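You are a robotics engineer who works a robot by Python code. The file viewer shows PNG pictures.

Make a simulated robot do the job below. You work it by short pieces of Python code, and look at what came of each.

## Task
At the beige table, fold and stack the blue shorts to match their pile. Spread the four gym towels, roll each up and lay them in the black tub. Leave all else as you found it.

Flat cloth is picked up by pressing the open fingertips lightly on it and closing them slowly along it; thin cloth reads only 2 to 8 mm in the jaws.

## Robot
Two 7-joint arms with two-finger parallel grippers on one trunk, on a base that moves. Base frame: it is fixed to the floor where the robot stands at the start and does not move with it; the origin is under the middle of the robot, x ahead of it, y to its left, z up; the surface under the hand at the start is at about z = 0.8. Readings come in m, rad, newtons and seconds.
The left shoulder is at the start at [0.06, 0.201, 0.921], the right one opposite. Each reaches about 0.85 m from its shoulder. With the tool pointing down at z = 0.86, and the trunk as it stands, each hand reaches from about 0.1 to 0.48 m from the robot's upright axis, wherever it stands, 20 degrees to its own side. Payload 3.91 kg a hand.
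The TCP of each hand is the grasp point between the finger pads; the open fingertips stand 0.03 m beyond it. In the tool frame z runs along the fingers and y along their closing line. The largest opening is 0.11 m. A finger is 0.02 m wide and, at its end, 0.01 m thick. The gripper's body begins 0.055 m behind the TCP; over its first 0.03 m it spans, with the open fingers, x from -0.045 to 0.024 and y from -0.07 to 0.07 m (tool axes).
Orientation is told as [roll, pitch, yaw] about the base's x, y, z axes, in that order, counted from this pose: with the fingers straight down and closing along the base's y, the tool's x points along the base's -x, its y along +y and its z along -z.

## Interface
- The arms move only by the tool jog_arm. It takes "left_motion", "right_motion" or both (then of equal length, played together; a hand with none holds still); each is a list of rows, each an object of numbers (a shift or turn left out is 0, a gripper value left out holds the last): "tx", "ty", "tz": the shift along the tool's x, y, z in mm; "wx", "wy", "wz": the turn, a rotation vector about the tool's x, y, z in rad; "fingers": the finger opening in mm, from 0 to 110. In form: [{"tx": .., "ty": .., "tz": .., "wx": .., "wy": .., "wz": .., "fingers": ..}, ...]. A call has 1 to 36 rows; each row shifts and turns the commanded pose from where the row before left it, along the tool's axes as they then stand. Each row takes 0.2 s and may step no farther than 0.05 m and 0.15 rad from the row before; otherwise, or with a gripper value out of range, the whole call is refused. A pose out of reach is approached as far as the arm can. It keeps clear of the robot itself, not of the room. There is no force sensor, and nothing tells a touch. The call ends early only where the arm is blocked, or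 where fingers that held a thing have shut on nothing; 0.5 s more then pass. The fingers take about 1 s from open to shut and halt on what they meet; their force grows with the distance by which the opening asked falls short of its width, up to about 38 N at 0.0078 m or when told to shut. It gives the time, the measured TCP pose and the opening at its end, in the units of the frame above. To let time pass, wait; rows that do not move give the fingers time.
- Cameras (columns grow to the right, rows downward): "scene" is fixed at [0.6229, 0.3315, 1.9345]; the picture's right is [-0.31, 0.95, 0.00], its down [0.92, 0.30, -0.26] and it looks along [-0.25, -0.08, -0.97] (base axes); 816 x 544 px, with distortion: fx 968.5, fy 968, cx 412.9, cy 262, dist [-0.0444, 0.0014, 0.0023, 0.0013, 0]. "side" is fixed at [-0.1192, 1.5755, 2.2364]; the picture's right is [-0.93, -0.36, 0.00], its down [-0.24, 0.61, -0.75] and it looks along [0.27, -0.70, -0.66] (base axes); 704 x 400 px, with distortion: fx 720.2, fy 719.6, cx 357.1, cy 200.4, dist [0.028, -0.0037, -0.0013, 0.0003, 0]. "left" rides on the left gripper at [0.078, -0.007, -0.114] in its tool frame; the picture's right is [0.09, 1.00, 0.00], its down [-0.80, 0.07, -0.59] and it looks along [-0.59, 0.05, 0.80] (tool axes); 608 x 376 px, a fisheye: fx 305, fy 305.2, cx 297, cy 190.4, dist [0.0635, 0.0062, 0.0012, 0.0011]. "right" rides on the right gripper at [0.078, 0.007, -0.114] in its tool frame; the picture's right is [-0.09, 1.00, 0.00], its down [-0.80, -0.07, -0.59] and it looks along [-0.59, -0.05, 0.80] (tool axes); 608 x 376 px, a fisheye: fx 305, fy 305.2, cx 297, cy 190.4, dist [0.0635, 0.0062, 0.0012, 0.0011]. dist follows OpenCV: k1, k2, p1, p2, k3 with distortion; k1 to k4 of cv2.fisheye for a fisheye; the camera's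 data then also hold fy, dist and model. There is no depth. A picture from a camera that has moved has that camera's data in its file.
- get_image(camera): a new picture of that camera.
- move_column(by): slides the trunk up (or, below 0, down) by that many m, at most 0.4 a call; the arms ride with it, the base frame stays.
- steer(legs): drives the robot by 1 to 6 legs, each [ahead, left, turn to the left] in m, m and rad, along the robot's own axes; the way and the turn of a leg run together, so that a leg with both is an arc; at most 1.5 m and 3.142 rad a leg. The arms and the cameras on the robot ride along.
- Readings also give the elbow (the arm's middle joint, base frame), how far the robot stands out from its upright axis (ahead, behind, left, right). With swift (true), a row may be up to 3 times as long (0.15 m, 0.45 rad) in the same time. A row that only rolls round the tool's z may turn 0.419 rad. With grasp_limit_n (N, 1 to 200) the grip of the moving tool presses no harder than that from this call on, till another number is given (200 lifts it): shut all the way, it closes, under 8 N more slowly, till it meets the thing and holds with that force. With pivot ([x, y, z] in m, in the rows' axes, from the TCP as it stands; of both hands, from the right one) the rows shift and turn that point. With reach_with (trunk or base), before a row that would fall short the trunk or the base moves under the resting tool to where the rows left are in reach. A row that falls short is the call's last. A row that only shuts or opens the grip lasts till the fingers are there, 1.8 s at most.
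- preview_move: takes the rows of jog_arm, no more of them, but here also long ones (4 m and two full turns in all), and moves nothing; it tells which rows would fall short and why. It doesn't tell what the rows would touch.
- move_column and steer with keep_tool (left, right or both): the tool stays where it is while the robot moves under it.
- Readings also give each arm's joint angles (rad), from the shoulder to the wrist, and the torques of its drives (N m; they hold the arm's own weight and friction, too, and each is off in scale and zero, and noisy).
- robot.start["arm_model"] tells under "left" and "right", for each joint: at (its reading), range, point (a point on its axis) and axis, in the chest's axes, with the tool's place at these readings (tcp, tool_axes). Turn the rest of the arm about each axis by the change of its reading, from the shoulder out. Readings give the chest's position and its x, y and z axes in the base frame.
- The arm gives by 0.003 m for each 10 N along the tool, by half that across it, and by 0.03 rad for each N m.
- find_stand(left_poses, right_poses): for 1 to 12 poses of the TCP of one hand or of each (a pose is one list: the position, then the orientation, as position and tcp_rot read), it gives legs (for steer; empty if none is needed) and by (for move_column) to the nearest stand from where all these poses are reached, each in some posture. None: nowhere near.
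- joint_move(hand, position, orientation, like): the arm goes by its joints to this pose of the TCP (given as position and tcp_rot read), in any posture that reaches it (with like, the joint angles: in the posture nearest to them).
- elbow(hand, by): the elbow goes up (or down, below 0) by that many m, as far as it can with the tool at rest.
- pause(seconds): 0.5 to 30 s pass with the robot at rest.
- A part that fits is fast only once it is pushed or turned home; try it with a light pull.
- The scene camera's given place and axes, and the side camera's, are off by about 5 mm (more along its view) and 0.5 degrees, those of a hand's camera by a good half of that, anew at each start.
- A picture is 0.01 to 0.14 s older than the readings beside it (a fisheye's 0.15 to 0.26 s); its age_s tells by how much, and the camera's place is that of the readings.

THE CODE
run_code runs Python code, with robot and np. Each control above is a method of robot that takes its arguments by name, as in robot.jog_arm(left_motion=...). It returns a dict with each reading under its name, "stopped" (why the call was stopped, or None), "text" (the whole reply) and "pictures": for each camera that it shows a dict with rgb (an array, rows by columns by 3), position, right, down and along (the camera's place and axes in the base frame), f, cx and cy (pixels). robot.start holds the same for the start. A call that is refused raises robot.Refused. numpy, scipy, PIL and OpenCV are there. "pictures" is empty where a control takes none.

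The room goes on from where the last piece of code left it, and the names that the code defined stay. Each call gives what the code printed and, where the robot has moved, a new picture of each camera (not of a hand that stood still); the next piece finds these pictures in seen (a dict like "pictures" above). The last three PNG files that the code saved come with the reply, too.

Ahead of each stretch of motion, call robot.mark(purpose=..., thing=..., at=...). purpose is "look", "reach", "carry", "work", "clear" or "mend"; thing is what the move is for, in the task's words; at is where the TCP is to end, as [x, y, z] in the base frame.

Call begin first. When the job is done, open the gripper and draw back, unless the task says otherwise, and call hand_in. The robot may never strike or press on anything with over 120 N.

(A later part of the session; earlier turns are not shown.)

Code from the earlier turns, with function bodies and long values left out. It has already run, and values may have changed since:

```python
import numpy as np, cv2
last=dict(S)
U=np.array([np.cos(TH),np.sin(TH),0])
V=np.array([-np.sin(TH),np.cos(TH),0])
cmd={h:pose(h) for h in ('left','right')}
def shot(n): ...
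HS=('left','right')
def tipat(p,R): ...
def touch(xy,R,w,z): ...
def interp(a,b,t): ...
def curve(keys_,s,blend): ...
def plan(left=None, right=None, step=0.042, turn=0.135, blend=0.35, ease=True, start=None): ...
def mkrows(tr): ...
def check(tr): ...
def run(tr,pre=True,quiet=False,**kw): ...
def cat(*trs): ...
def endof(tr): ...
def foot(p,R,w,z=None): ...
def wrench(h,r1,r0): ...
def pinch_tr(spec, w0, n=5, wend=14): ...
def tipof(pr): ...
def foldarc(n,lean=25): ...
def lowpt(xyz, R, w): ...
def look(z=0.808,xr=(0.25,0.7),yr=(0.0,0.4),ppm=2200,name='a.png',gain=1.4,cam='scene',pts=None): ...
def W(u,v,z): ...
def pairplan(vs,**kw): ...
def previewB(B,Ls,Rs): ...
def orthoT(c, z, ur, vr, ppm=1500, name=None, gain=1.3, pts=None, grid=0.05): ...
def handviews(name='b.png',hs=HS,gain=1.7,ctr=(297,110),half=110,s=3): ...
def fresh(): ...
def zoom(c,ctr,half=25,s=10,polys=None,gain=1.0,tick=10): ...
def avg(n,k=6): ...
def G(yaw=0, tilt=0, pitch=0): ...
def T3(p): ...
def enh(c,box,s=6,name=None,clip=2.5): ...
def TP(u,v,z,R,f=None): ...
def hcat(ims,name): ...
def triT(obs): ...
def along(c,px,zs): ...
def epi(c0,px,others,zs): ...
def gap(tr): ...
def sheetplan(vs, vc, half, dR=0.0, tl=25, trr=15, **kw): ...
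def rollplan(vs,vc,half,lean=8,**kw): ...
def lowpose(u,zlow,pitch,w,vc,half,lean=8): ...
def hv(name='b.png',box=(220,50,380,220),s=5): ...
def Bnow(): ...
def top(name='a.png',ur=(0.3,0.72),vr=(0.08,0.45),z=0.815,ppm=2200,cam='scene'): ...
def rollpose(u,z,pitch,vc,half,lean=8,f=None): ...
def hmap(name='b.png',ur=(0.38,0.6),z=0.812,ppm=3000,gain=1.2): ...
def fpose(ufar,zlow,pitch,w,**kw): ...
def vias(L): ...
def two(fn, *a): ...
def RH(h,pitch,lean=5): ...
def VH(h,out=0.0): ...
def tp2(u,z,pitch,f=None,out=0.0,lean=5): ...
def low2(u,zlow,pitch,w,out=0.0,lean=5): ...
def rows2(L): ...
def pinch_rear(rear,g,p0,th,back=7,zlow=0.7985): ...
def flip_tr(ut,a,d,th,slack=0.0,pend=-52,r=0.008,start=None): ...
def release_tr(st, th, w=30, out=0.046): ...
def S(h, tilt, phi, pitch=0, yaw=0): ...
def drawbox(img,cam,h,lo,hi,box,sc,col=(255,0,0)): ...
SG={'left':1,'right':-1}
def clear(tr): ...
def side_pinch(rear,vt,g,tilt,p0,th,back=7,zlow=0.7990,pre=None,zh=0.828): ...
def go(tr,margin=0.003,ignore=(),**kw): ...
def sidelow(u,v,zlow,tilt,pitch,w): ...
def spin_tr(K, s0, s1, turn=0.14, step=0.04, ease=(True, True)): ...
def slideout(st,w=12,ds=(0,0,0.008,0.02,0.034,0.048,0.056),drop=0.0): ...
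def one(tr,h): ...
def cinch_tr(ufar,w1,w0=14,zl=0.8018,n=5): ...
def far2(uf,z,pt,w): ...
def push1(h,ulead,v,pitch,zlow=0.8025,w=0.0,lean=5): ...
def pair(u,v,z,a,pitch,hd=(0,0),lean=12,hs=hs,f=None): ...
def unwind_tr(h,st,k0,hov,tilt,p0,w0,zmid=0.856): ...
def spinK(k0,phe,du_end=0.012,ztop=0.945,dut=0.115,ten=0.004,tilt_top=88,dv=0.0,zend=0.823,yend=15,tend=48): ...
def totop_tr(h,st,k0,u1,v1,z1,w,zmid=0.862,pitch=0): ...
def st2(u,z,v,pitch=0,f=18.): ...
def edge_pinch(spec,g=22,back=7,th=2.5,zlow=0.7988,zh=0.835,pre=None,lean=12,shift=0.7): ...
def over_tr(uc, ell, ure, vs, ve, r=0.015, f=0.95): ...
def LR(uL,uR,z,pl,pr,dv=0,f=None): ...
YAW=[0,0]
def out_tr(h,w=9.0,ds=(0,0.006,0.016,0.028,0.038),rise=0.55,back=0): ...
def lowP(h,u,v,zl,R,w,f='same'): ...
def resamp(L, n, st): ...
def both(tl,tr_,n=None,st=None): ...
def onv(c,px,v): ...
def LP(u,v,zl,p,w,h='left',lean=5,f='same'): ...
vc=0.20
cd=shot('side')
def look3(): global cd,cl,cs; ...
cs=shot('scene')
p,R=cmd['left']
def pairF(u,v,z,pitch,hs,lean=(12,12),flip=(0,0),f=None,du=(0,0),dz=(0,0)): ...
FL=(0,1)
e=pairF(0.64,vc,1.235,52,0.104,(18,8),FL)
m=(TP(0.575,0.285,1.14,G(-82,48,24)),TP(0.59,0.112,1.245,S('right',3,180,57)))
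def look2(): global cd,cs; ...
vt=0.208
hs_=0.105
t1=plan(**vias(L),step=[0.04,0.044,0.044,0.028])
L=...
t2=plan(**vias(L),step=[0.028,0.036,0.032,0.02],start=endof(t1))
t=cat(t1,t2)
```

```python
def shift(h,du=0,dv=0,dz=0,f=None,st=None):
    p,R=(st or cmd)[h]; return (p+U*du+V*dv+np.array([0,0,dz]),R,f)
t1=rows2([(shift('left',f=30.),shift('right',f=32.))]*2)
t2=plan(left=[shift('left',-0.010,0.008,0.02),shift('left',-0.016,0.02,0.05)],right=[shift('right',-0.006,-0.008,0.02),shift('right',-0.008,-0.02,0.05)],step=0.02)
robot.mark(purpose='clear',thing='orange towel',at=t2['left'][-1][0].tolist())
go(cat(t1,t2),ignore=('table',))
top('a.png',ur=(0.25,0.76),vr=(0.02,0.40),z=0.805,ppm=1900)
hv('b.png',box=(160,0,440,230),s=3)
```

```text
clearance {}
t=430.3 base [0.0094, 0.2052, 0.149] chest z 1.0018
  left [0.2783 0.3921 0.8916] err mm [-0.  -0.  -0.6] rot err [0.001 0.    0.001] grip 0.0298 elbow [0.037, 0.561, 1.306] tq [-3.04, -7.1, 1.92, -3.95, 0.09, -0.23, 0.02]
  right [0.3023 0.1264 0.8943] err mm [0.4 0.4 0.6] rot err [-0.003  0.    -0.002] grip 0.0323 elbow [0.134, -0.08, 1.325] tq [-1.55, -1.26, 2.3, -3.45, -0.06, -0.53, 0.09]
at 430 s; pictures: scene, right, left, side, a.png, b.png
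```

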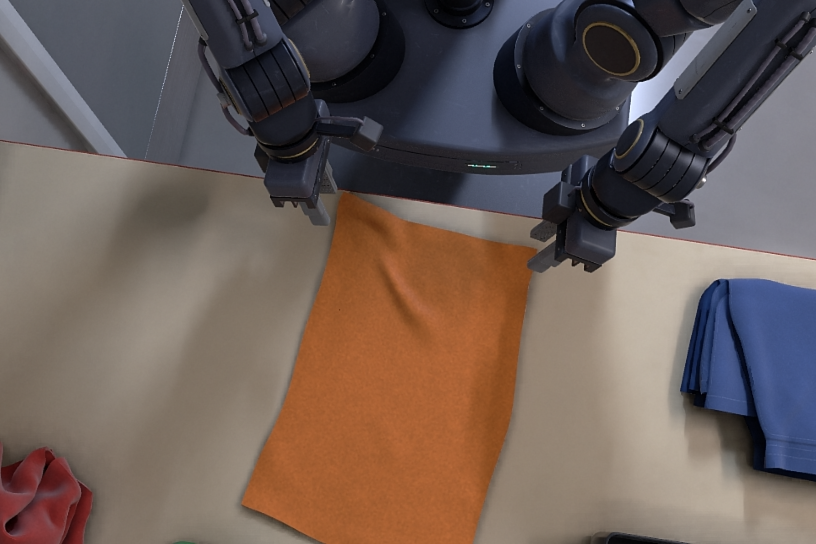

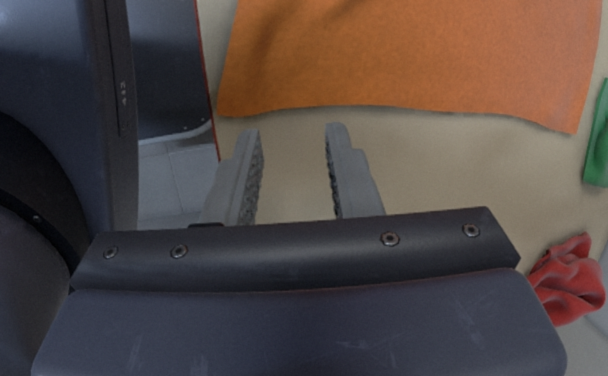

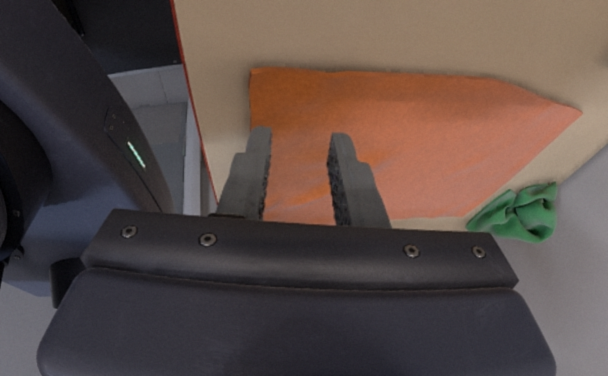

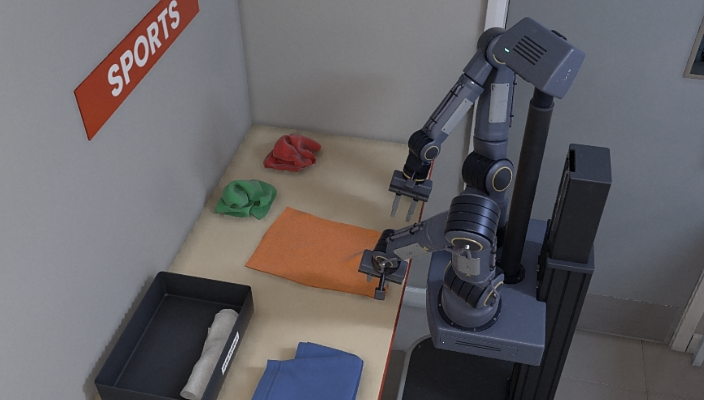

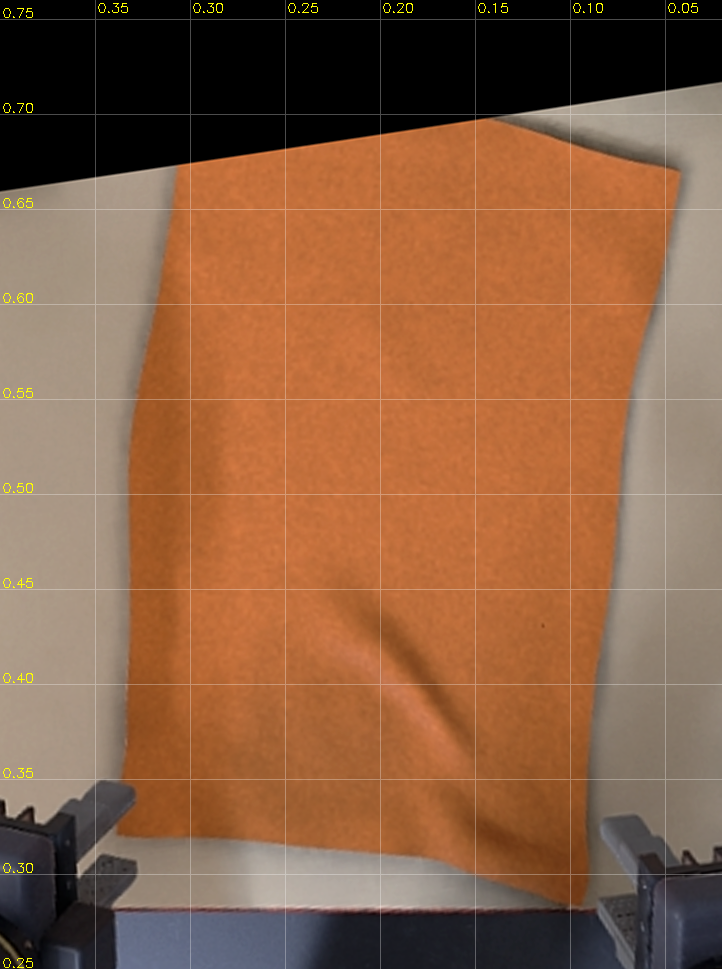

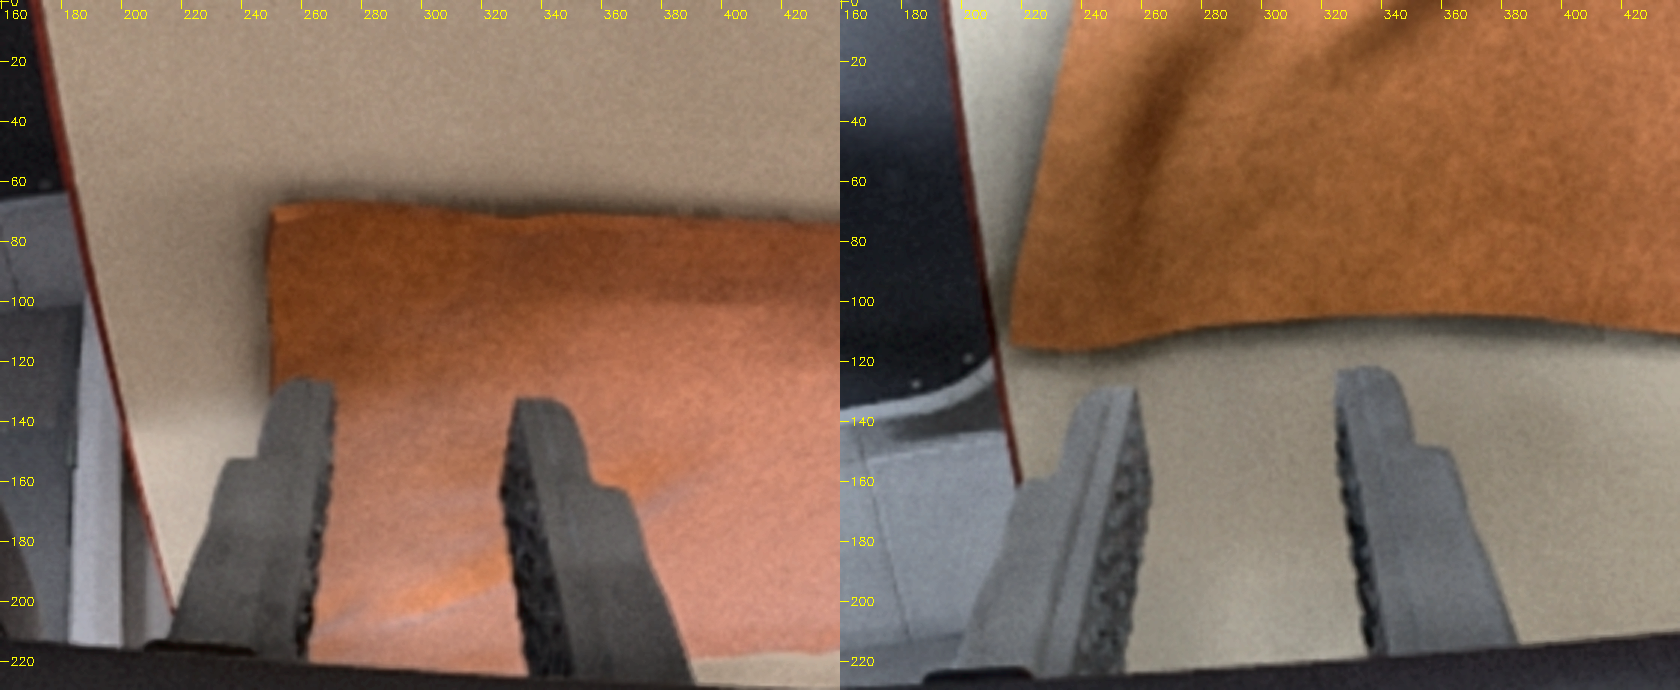

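```python
YAW[:]=[-2,4]
vtip=np.array([0.313,0.116]); edge=np.array([0.3205,0.290])
tp1,tp2,ut=side_pinch(edge,vtip,25,53,3,2.5,back=6,zlow=0.7990)
hov=sidelow(edge+0.0095,vtip,0.828,53,3,31.0)
u0,v0,z0=T3(tipof(cmd['right'])); u1,v1,z1=T3(tipof(hov[1][:2]))
K={'right':[(0,180,12,12,0,u0,v0,z0),(1,115,24,4,0,0.372,0.092,0.875),(2,40,44,3,2,0.335,0.106,0.858),(3,0,53,3,4,u1,v1,z1)]}
tr_=spin_tr(K,0,3,turn=0.30)
tl=plan(left=[hov[0]])
t=both(tl,tr_); print(len(t['left']),check(t),clear(t))
robot.mark(purpose='reach',thing='orange towel',at=hov[0][0].tolist())
go(t,swift=True,ignore=('table',))
print(last['left_joint angles'],last['right_joint angles'])
hcat([orthoT(shot('left'),0.805,(0.27,0.38),(0.26,0.37),6000,gain=1.2,grid=0.01),orthoT(shot('right'),0.805,(0.27,0.38),(0.06,0.17),6000,gain=1.2,grid=0.01)],'a.png')
```

```text
12 every row is in reach {('left', 'pileA'): (0.029, 11)}
clearance {('left', 'pileA'): (0.029, 11)}
t=433.4 base [0.0094, 0.2052, 0.149] chest z 1.0019
  left [0.2729 0.3848 0.8545] err mm [-0.2  0.4 -0.7] rot err [ 0.001 -0.004  0.005] grip 0.0298 elbow [0.051, 0.711, 1.159] tq [-3.24, -14.85, 4.25, -0.14, 0.54, 0.18, 0.02]
  right [0.2791 0.1382 0.8558] err mm [0.3 0.7 0.6] rot err [-0.003  0.    -0.004] grip 0.0323 elbow [0.229, -0.192, 1.238] tq [-2.49, -8.26, 4.22, 0.07, 0.42, 0.88, 0.13]
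[1.319, 0.747, 1.066, 2.368, -0.176, 0.559, -1.799] [0.929, 0.494, 0.611, 2.552, 0.792, 0.41, -2.67]
at 433 s; pictures: scene, right, left, side, a.png
```

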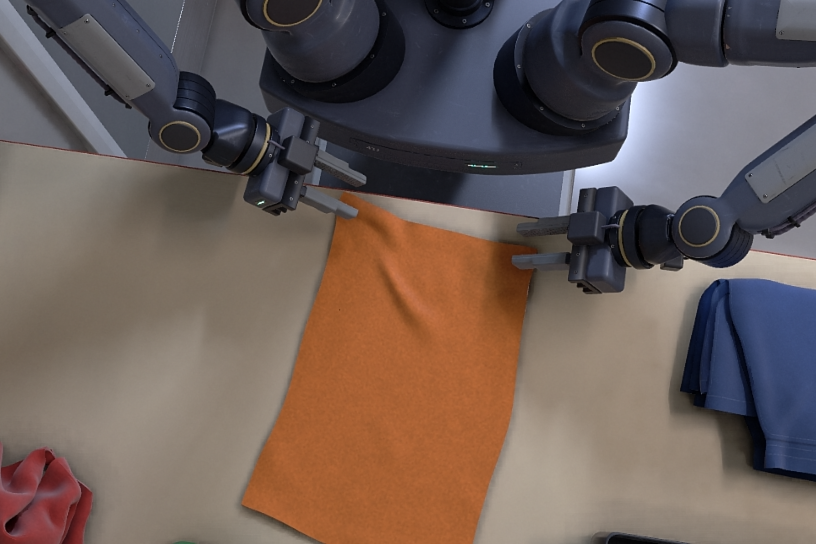

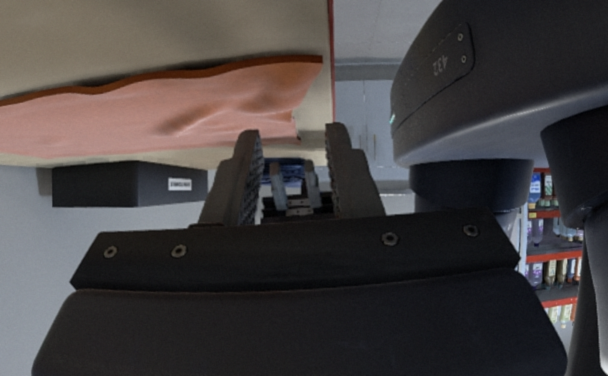

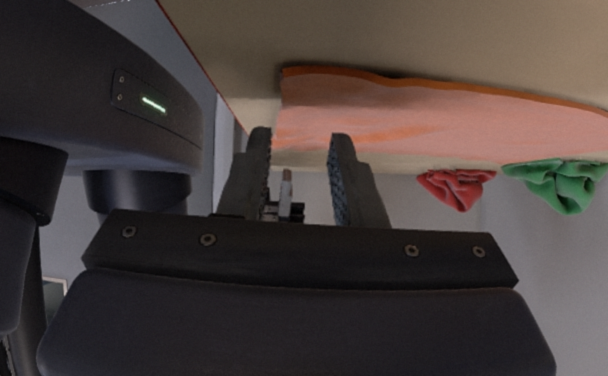

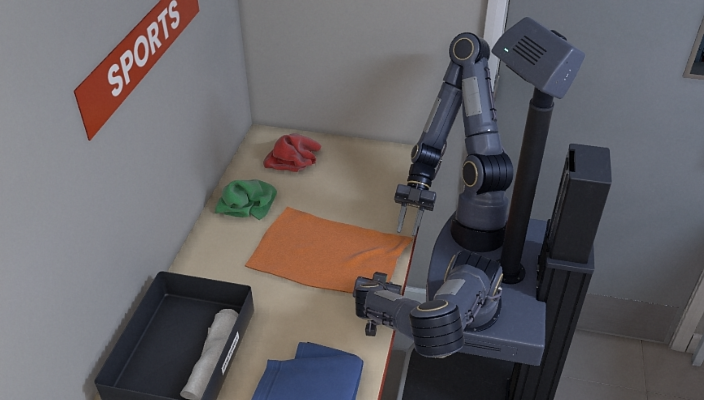

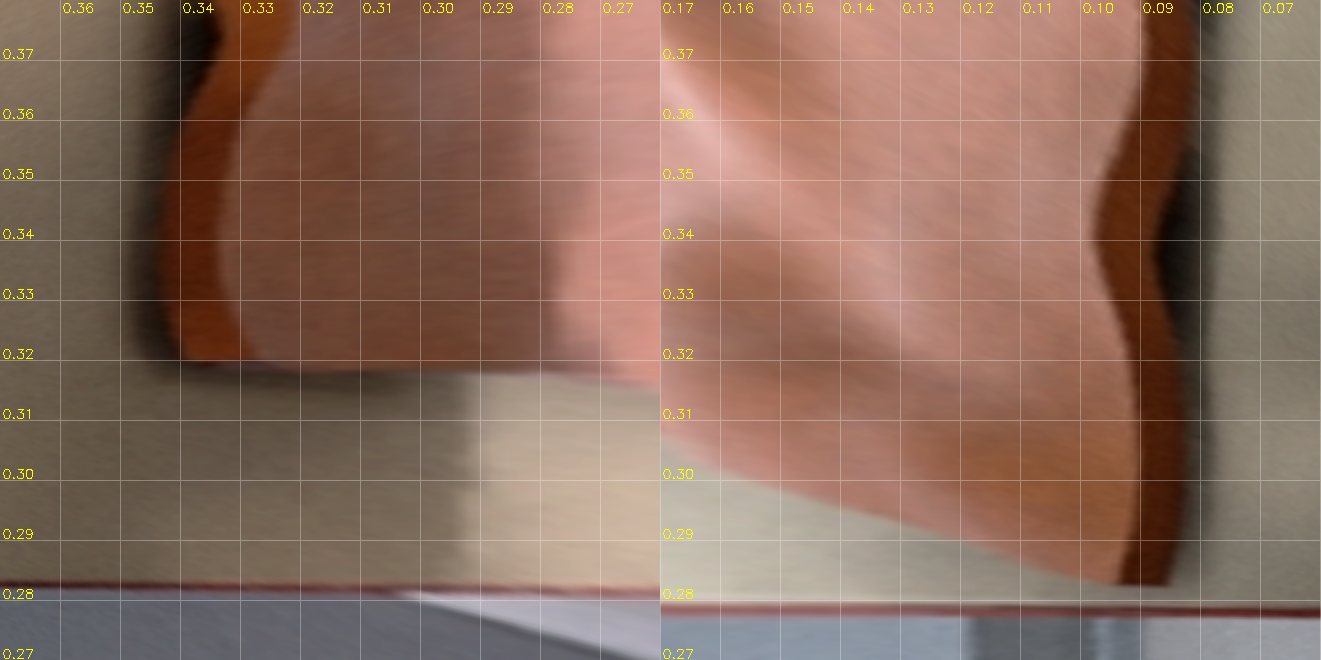

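```python
edge=np.array([0.319,0.2878]); vtip=np.array([0.313,0.114])
tp1,tp2,ut=side_pinch(edge,vtip,25,53,3,2.5,back=6,zlow=0.7990,zh=0.815)
robot.mark(purpose='reach',thing='orange towel',at=tp2['left'][-1][0].tolist())
go(cat(tp1,tp2),ignore=('table',))
hv('a.png')
top('b.png',ur=(0.25,0.45),vr=(0.04,0.39),z=0.81,ppm=3200)
```

```text
clearance {('left', 'table'): (0.017, 1), ('left', 'pileA'): (0.023, 0), ('right', 'table'): (0.019, 7)}
t=435.0 base [0.0094, 0.2052, 0.149] chest z 1.0013
  left [0.282  0.3859 0.8285] err mm [-1.3 -0.2  1.1] rot err [-0.007 -0.002 -0.004] grip 0.0027 elbow [0.071, 0.721, 1.133] tq [-2.37, -14.86, 2.53, -1.14, -0.23, -0.26, 0.03]
  right [0.2883 0.1374 0.8289] err mm [-0.3  0.4  1.5] rot err [0.002 0.001 0.   ] grip 0.005 elbow [0.252, -0.218, 1.195] tq [-2.21, -8.77, 3.71, -0.03, 0.17, -0.01, 0.07]
at 435 s; pictures: scene, right, left, side, a.png, b.png
```

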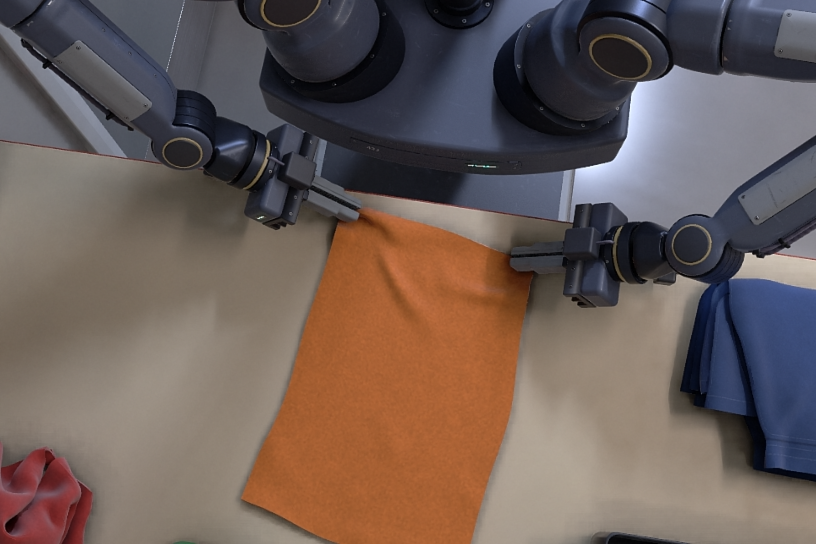

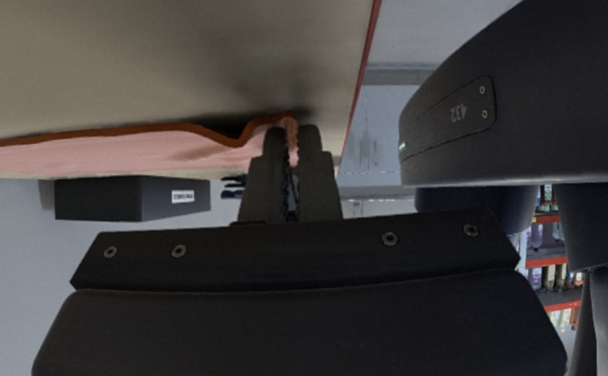

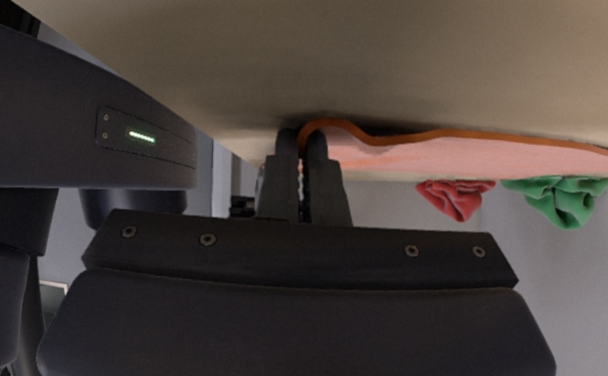

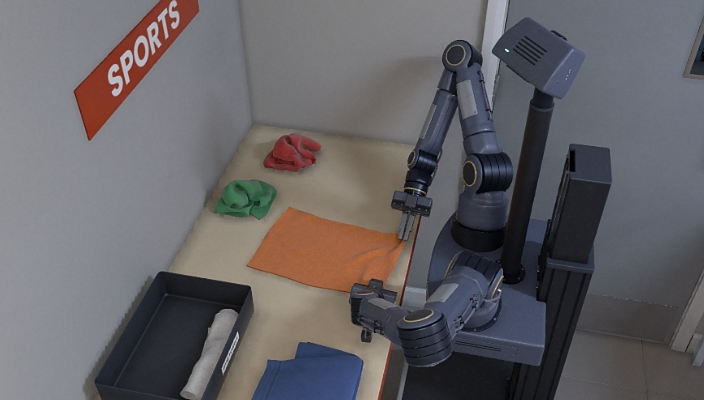

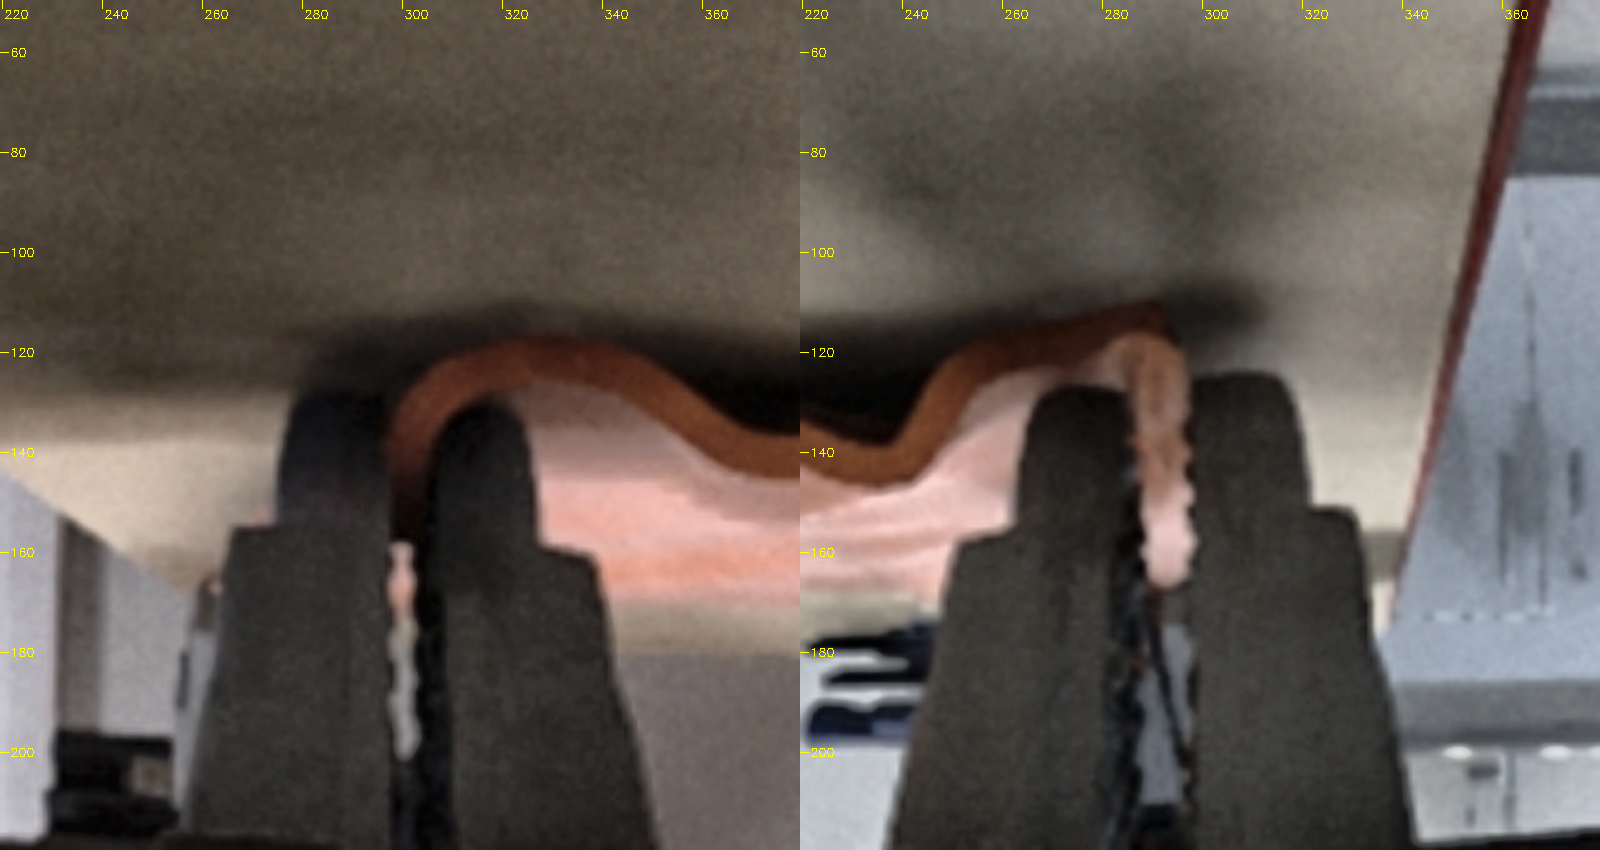

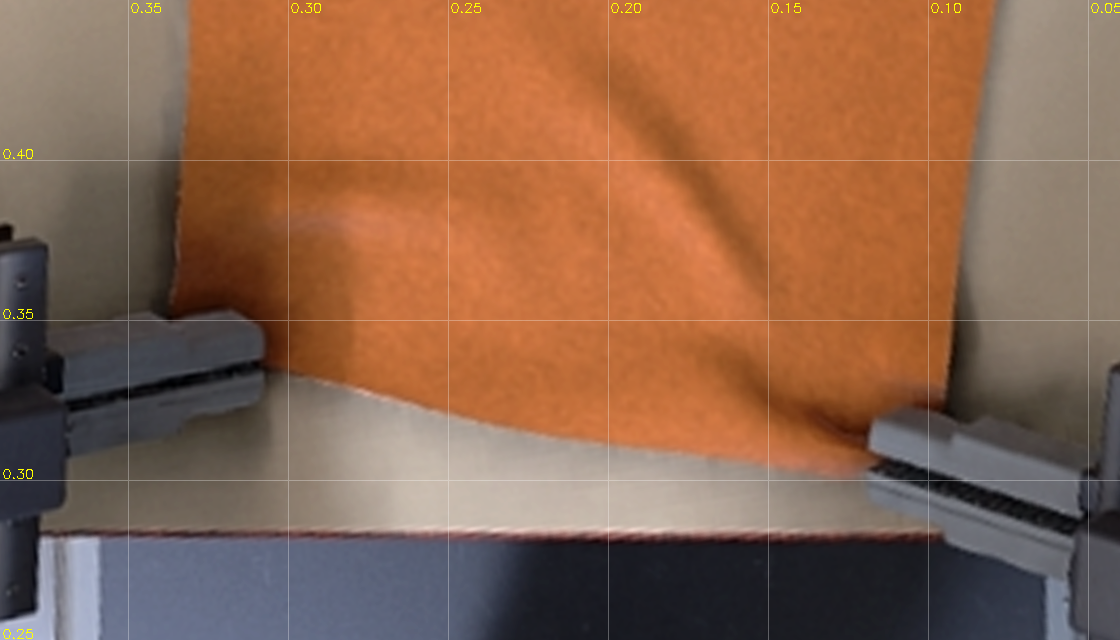

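```python
def spin1K(k0,uend,vcen,hs0,phe=(325,325),ztop=1.0,dut=0.17,zend=0.82):
    K={}; P0=[T3(tipof(cmd[h])) for h in HS]; um=(P0[0][0]+P0[1][0])/2
    for i,h in enumerate(HS):
        u0,v0,z0=P0[i]; sg=SG[h]; e=phe[i]/325; tl,pt,yw=k0[i]; v1=vcen+sg*hs0; ut=um+dut
        K[h]=[(0,0,tl,pt,yw,u0,v0,z0),
              (1,15*e,tl+3,pt*0.7,yw*0.3-2,(u0*0.7+um*0.3)+0.02,v0*0.6+v1*0.4,0.865),
              (2,90*e,80,0,-15,um+dut*0.68+(u0-um)*0.2,v1,0.856+(ztop-0.856)*0.8),
              (3,180*e,98,0,0,ut,v1,ztop),
              (4,255*e,76,0,13,ut*0.7+uend*0.3,v1,ztop-0.04),
              (4.6,303*e,57,0,17,ut*0.25+uend*0.75,v1,0.875),
              (5,phe[i],48,0,17,uend,v1-sg*0.001,zend)]
    return K
P0=[T3(tipof(cmd[h])) for h in HS]; print(P0,np.linalg.norm(P0[0]-P0[1]))
K=spin1K([(53,3,-2),(53,3,4)],0.378,0.207,0.1055)
ts=spin_tr(K,0,5); print(len(ts['left']),gap(ts).round(3)[::4],clear(ts),check(ts))
```

```text
[array([0.3403, 0.313 , 0.8094]), array([0.3091, 0.114 , 0.8094])] 0.20143098073533772
44 [0.203 0.207 0.21  0.211 0.211 0.211 0.211 0.211 0.211 0.211 0.211] {('left', 'pileA'): (0.023, 0)} every row is in reach
at 435 s; pictures: scene, side
```

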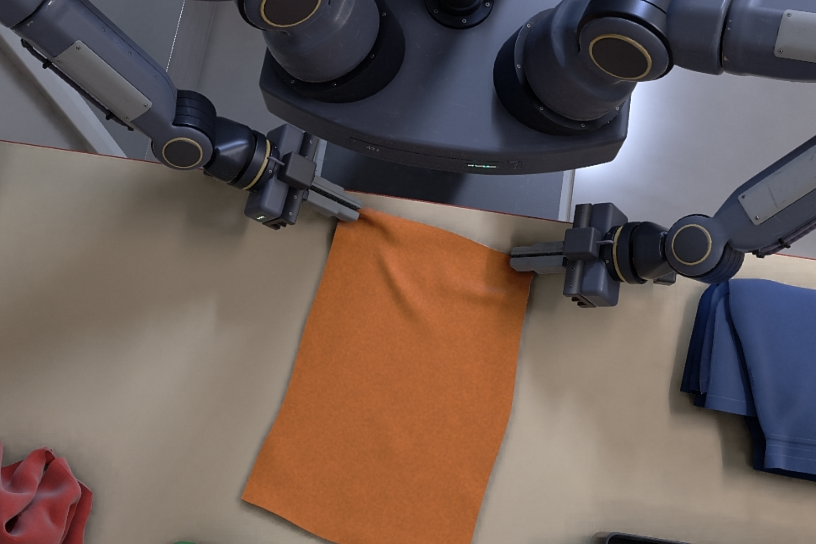

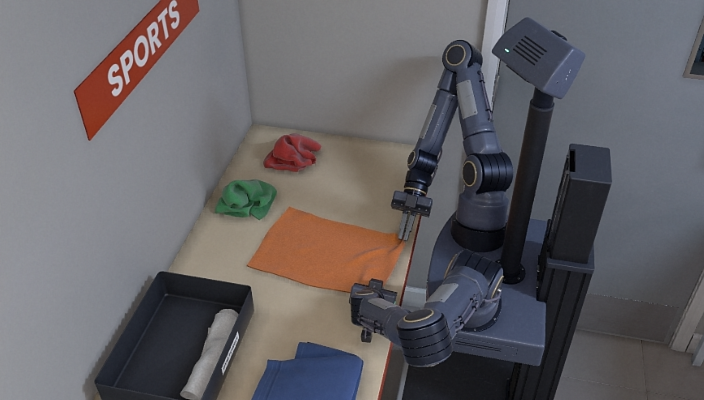

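```python
robot.mark(purpose='work',thing='orange towel',at=ts['left'][-1][0].tolist())
go(spin_tr(K,0,3),ignore=('table',))
print(last['left_joint angles'],last['right_joint angles'])
hv('a.png',box=(200,20,400,230),s=4)
```

```text
clearance {('left', 'pileA'): (0.023, 0)}
t=440.7 base [0.0094, 0.2052, 0.149] chest z 1.0013
  left [0.4348 0.4161 0.9951] err mm [-0.3  0.7 -0.7] rot err [ 0.002  0.    -0.003] grip 0.0022 elbow [0.174, 0.668, 1.176] tq [-5.39, -20.42, 4.74, -2.56, 0.85, 0.72, 0.06]
  right [0.4782 0.1488 0.9968] err mm [0.8 0.5 1. ] rot err [-0.     0.003 -0.003] grip 0.0046 elbow [0.324, -0.129, 1.21] tq [-4.9, -13.13, 5.17, -2.08, 1.21, 1.03, 0.13]
[0.745, 0.768, 0.524, 1.749, 0.932, 1.388, 0.78] [0.436, 0.712, 0.157, 1.763, 1.127, 1.525, 0.667]
at 441 s; pictures: scene, right, left, side, a.png
```

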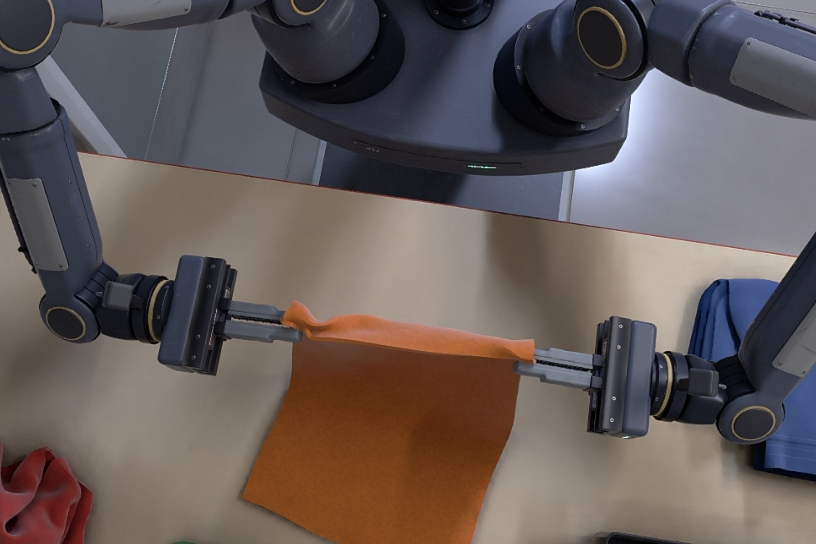

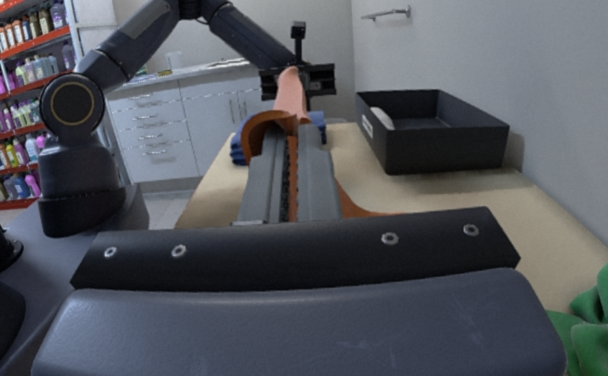

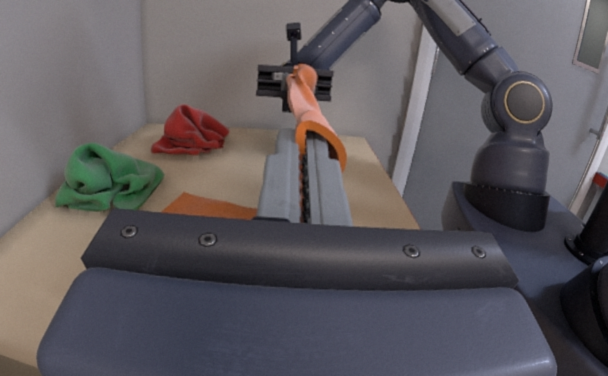

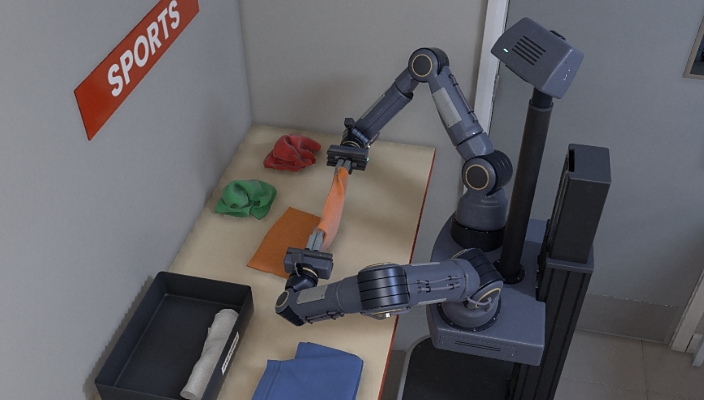

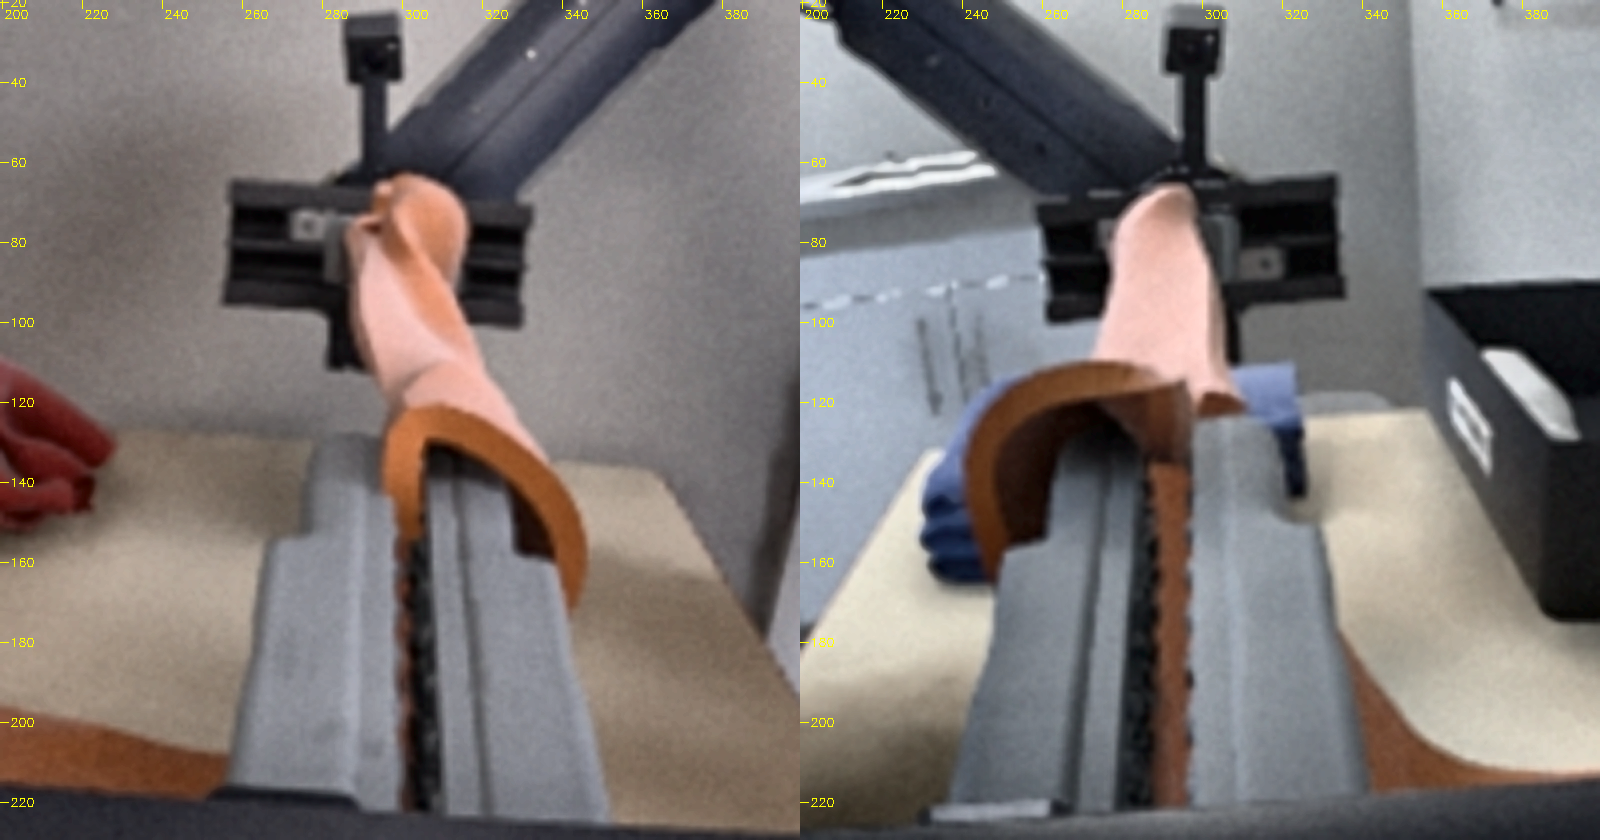

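```python
for h in HS:
    K[h]=[k if k[0]<=3 else k[:6]+(k[6]-0.012*min(1,(k[0]-3)/1.5),k[7]) for k in K[h]]
ts=spin_tr(K,3,5)
go(ts,ignore=('table',))
print(last['left_joint angles'],last['right_joint angles'])
hv('a.png',box=(200,20,400,230),s=4)
top('b.png',ur=(0.3,0.72),vr=(0.02,0.39),z=0.812,ppm=2400)
```

```text
clearance {}
t=445.9 base [0.0094, 0.2052, 0.149] chest z 1.0018
  left [0.3161 0.3744 0.8401] err mm [-0.6 -0.6  0. ] rot err [ 0.    -0.003  0.   ] grip 0.0022 elbow [0.153, 0.593, 1.264] tq [-3.37, -13.96, 1.51, -1.44, 0.17, 0.43, 0.04]
  right [0.3561 0.1266 0.8404] err mm [0.  0.2 0.3] rot err [0.001 0.004 0.001] grip 0.0027 elbow [0.27, -0.082, 1.278] tq [-3.12, -8.56, 2.07, -0.88, 0.4, 0.4, 0.07]
[0.415, 0.471, 0.119, 2.416, 1.241, 0.482, 2.864] [0.119, 0.475, -0.237, 2.395, 1.281, 0.646, 2.834]
at 446 s; pictures: scene, right, left, side, a.png, b.png
```

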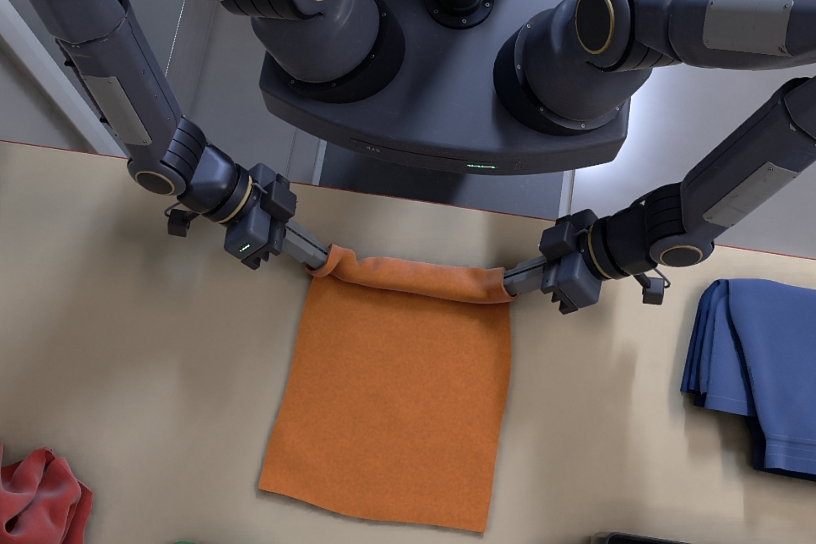

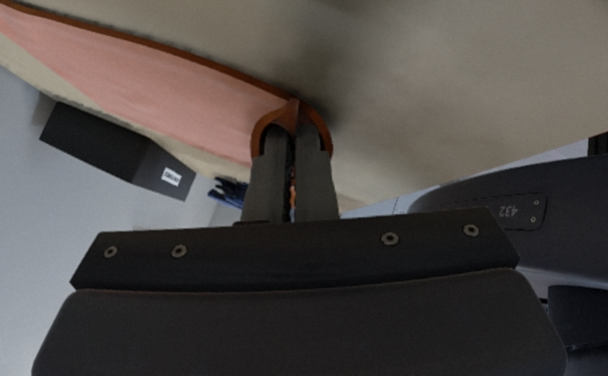

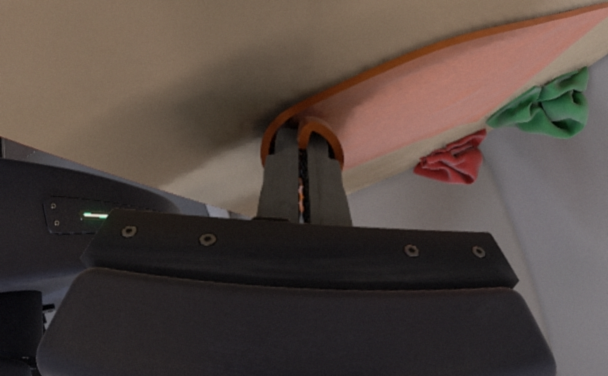

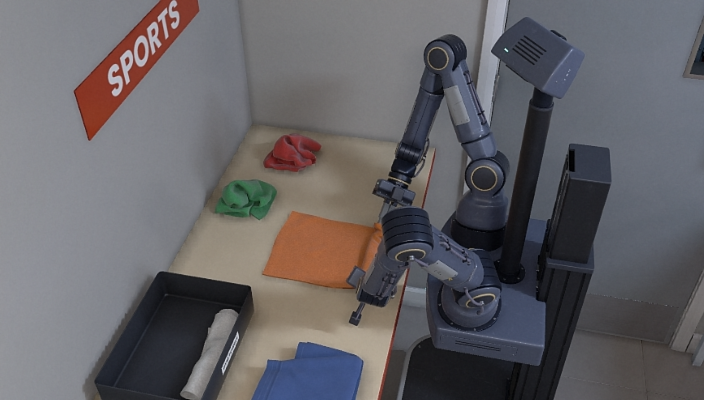

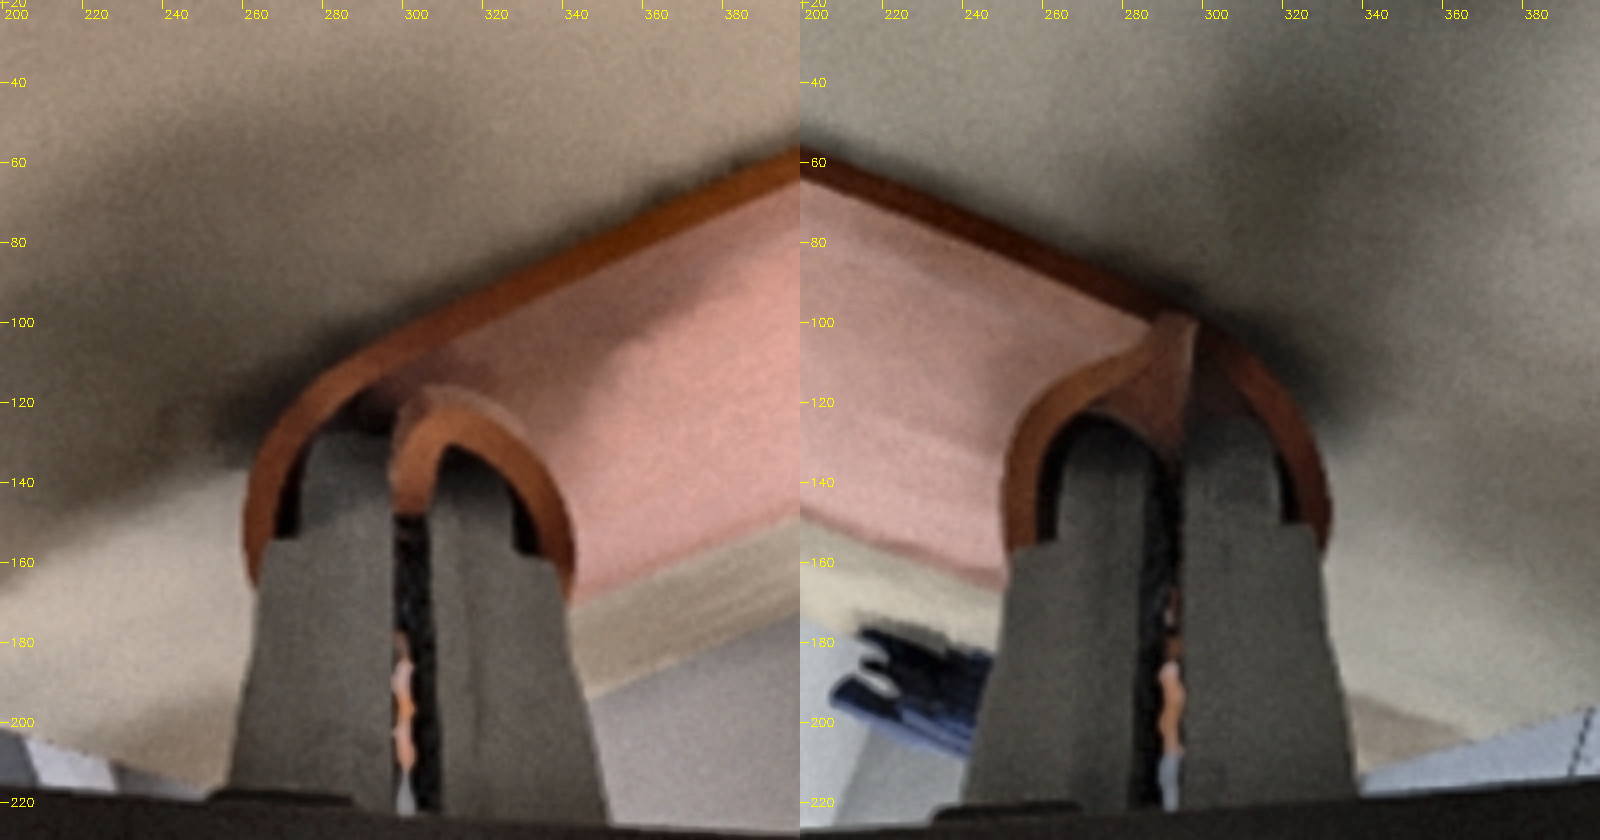

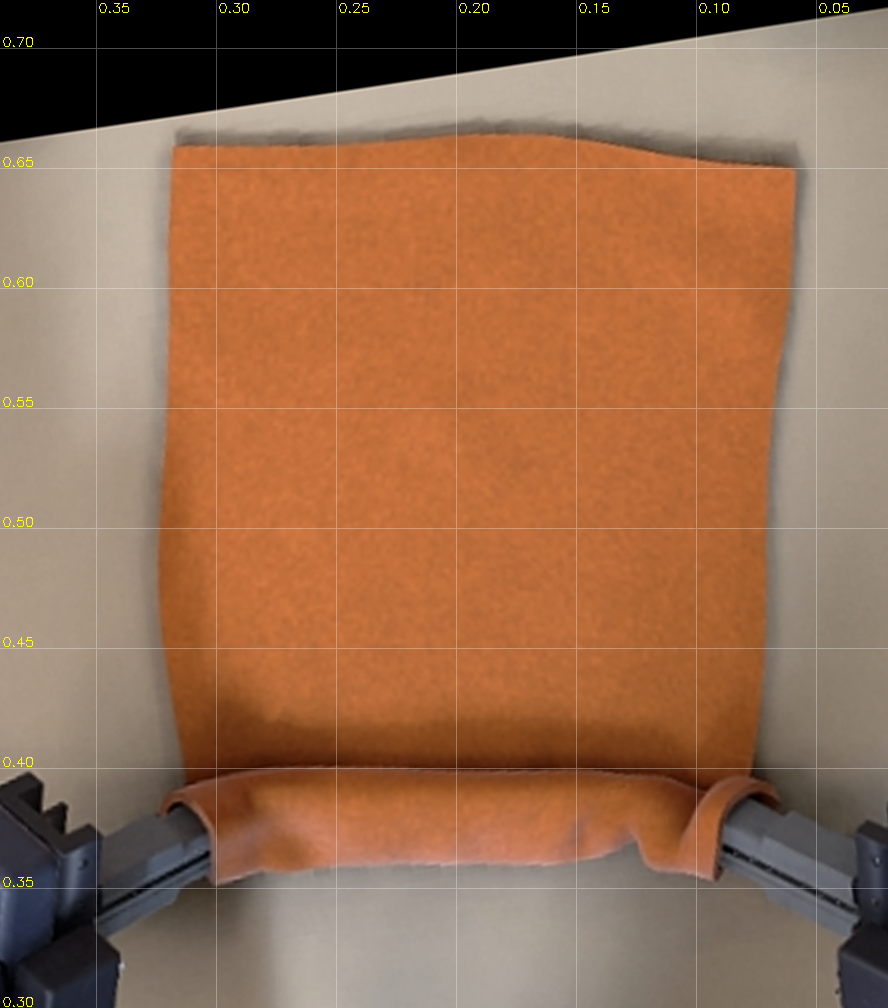

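```python
YAW[:]=[0,0]
def sl(h,u,v,zl,tilt,pitch,w,f='same'):
    R=S(h,tilt,0,pitch,YAW[HS.index(h)]); return lowP(h,u,v,zl,R,w,f)
def regrip_out(h,k0,u,v,w0,zl=0.842,tilt=52,p0=0,w=9,back=0,zmid=0.862):
    t1=out_tr(h,w=w,back=back); st=endof(t1); hov=sl(h,u,v,zl,tilt,p0,w0)
    t2=unwind_tr(h,st,(k0[0]-back,)+tuple(k0[1:]),hov,tilt,p0,w0,zmid=zmid)
    t=cat(t1,t2); print(len(t[h]),check(t)); return t
t=regrip_out('right',(325,48,0,17),0.378,0.096,60)
robot.mark(purpose='reach',thing='orange towel',at=t['right'][-1][0].tolist())
go(t,swift=True,ignore=('table',))
hv('a.png',box=(200,20,400,230),s=4)
top('b.png',ur=(0.32,0.46),vr=(0.02,0.39),z=0.82,ppm=3200)
```

```text
22 every row is in reach
clearance {}
t=452.6 base [0.0094, 0.2052, 0.149] chest z 1.0018
  left [0.3161 0.3751 0.8398] err mm [-0.6  0.1 -0.3] rot err [-0.001  0.001  0.001] grip 0.0022 elbow [0.154, 0.592, 1.264] tq [-3.72, -12.68, 2.09, -1.0, 0.26, 0.57, 0.08]
  right [0.3629 0.1315 0.869 ] err mm [0.9 0.9 0.7] rot err [ 0.002 -0.001  0.002] grip 0.0603 elbow [0.252, -0.188, 1.227] tq [-3.84, -9.94, 5.12, -1.64, 0.67, 0.68, 0.1]
at 453 s; pictures: scene, right, side, a.png, b.png
```

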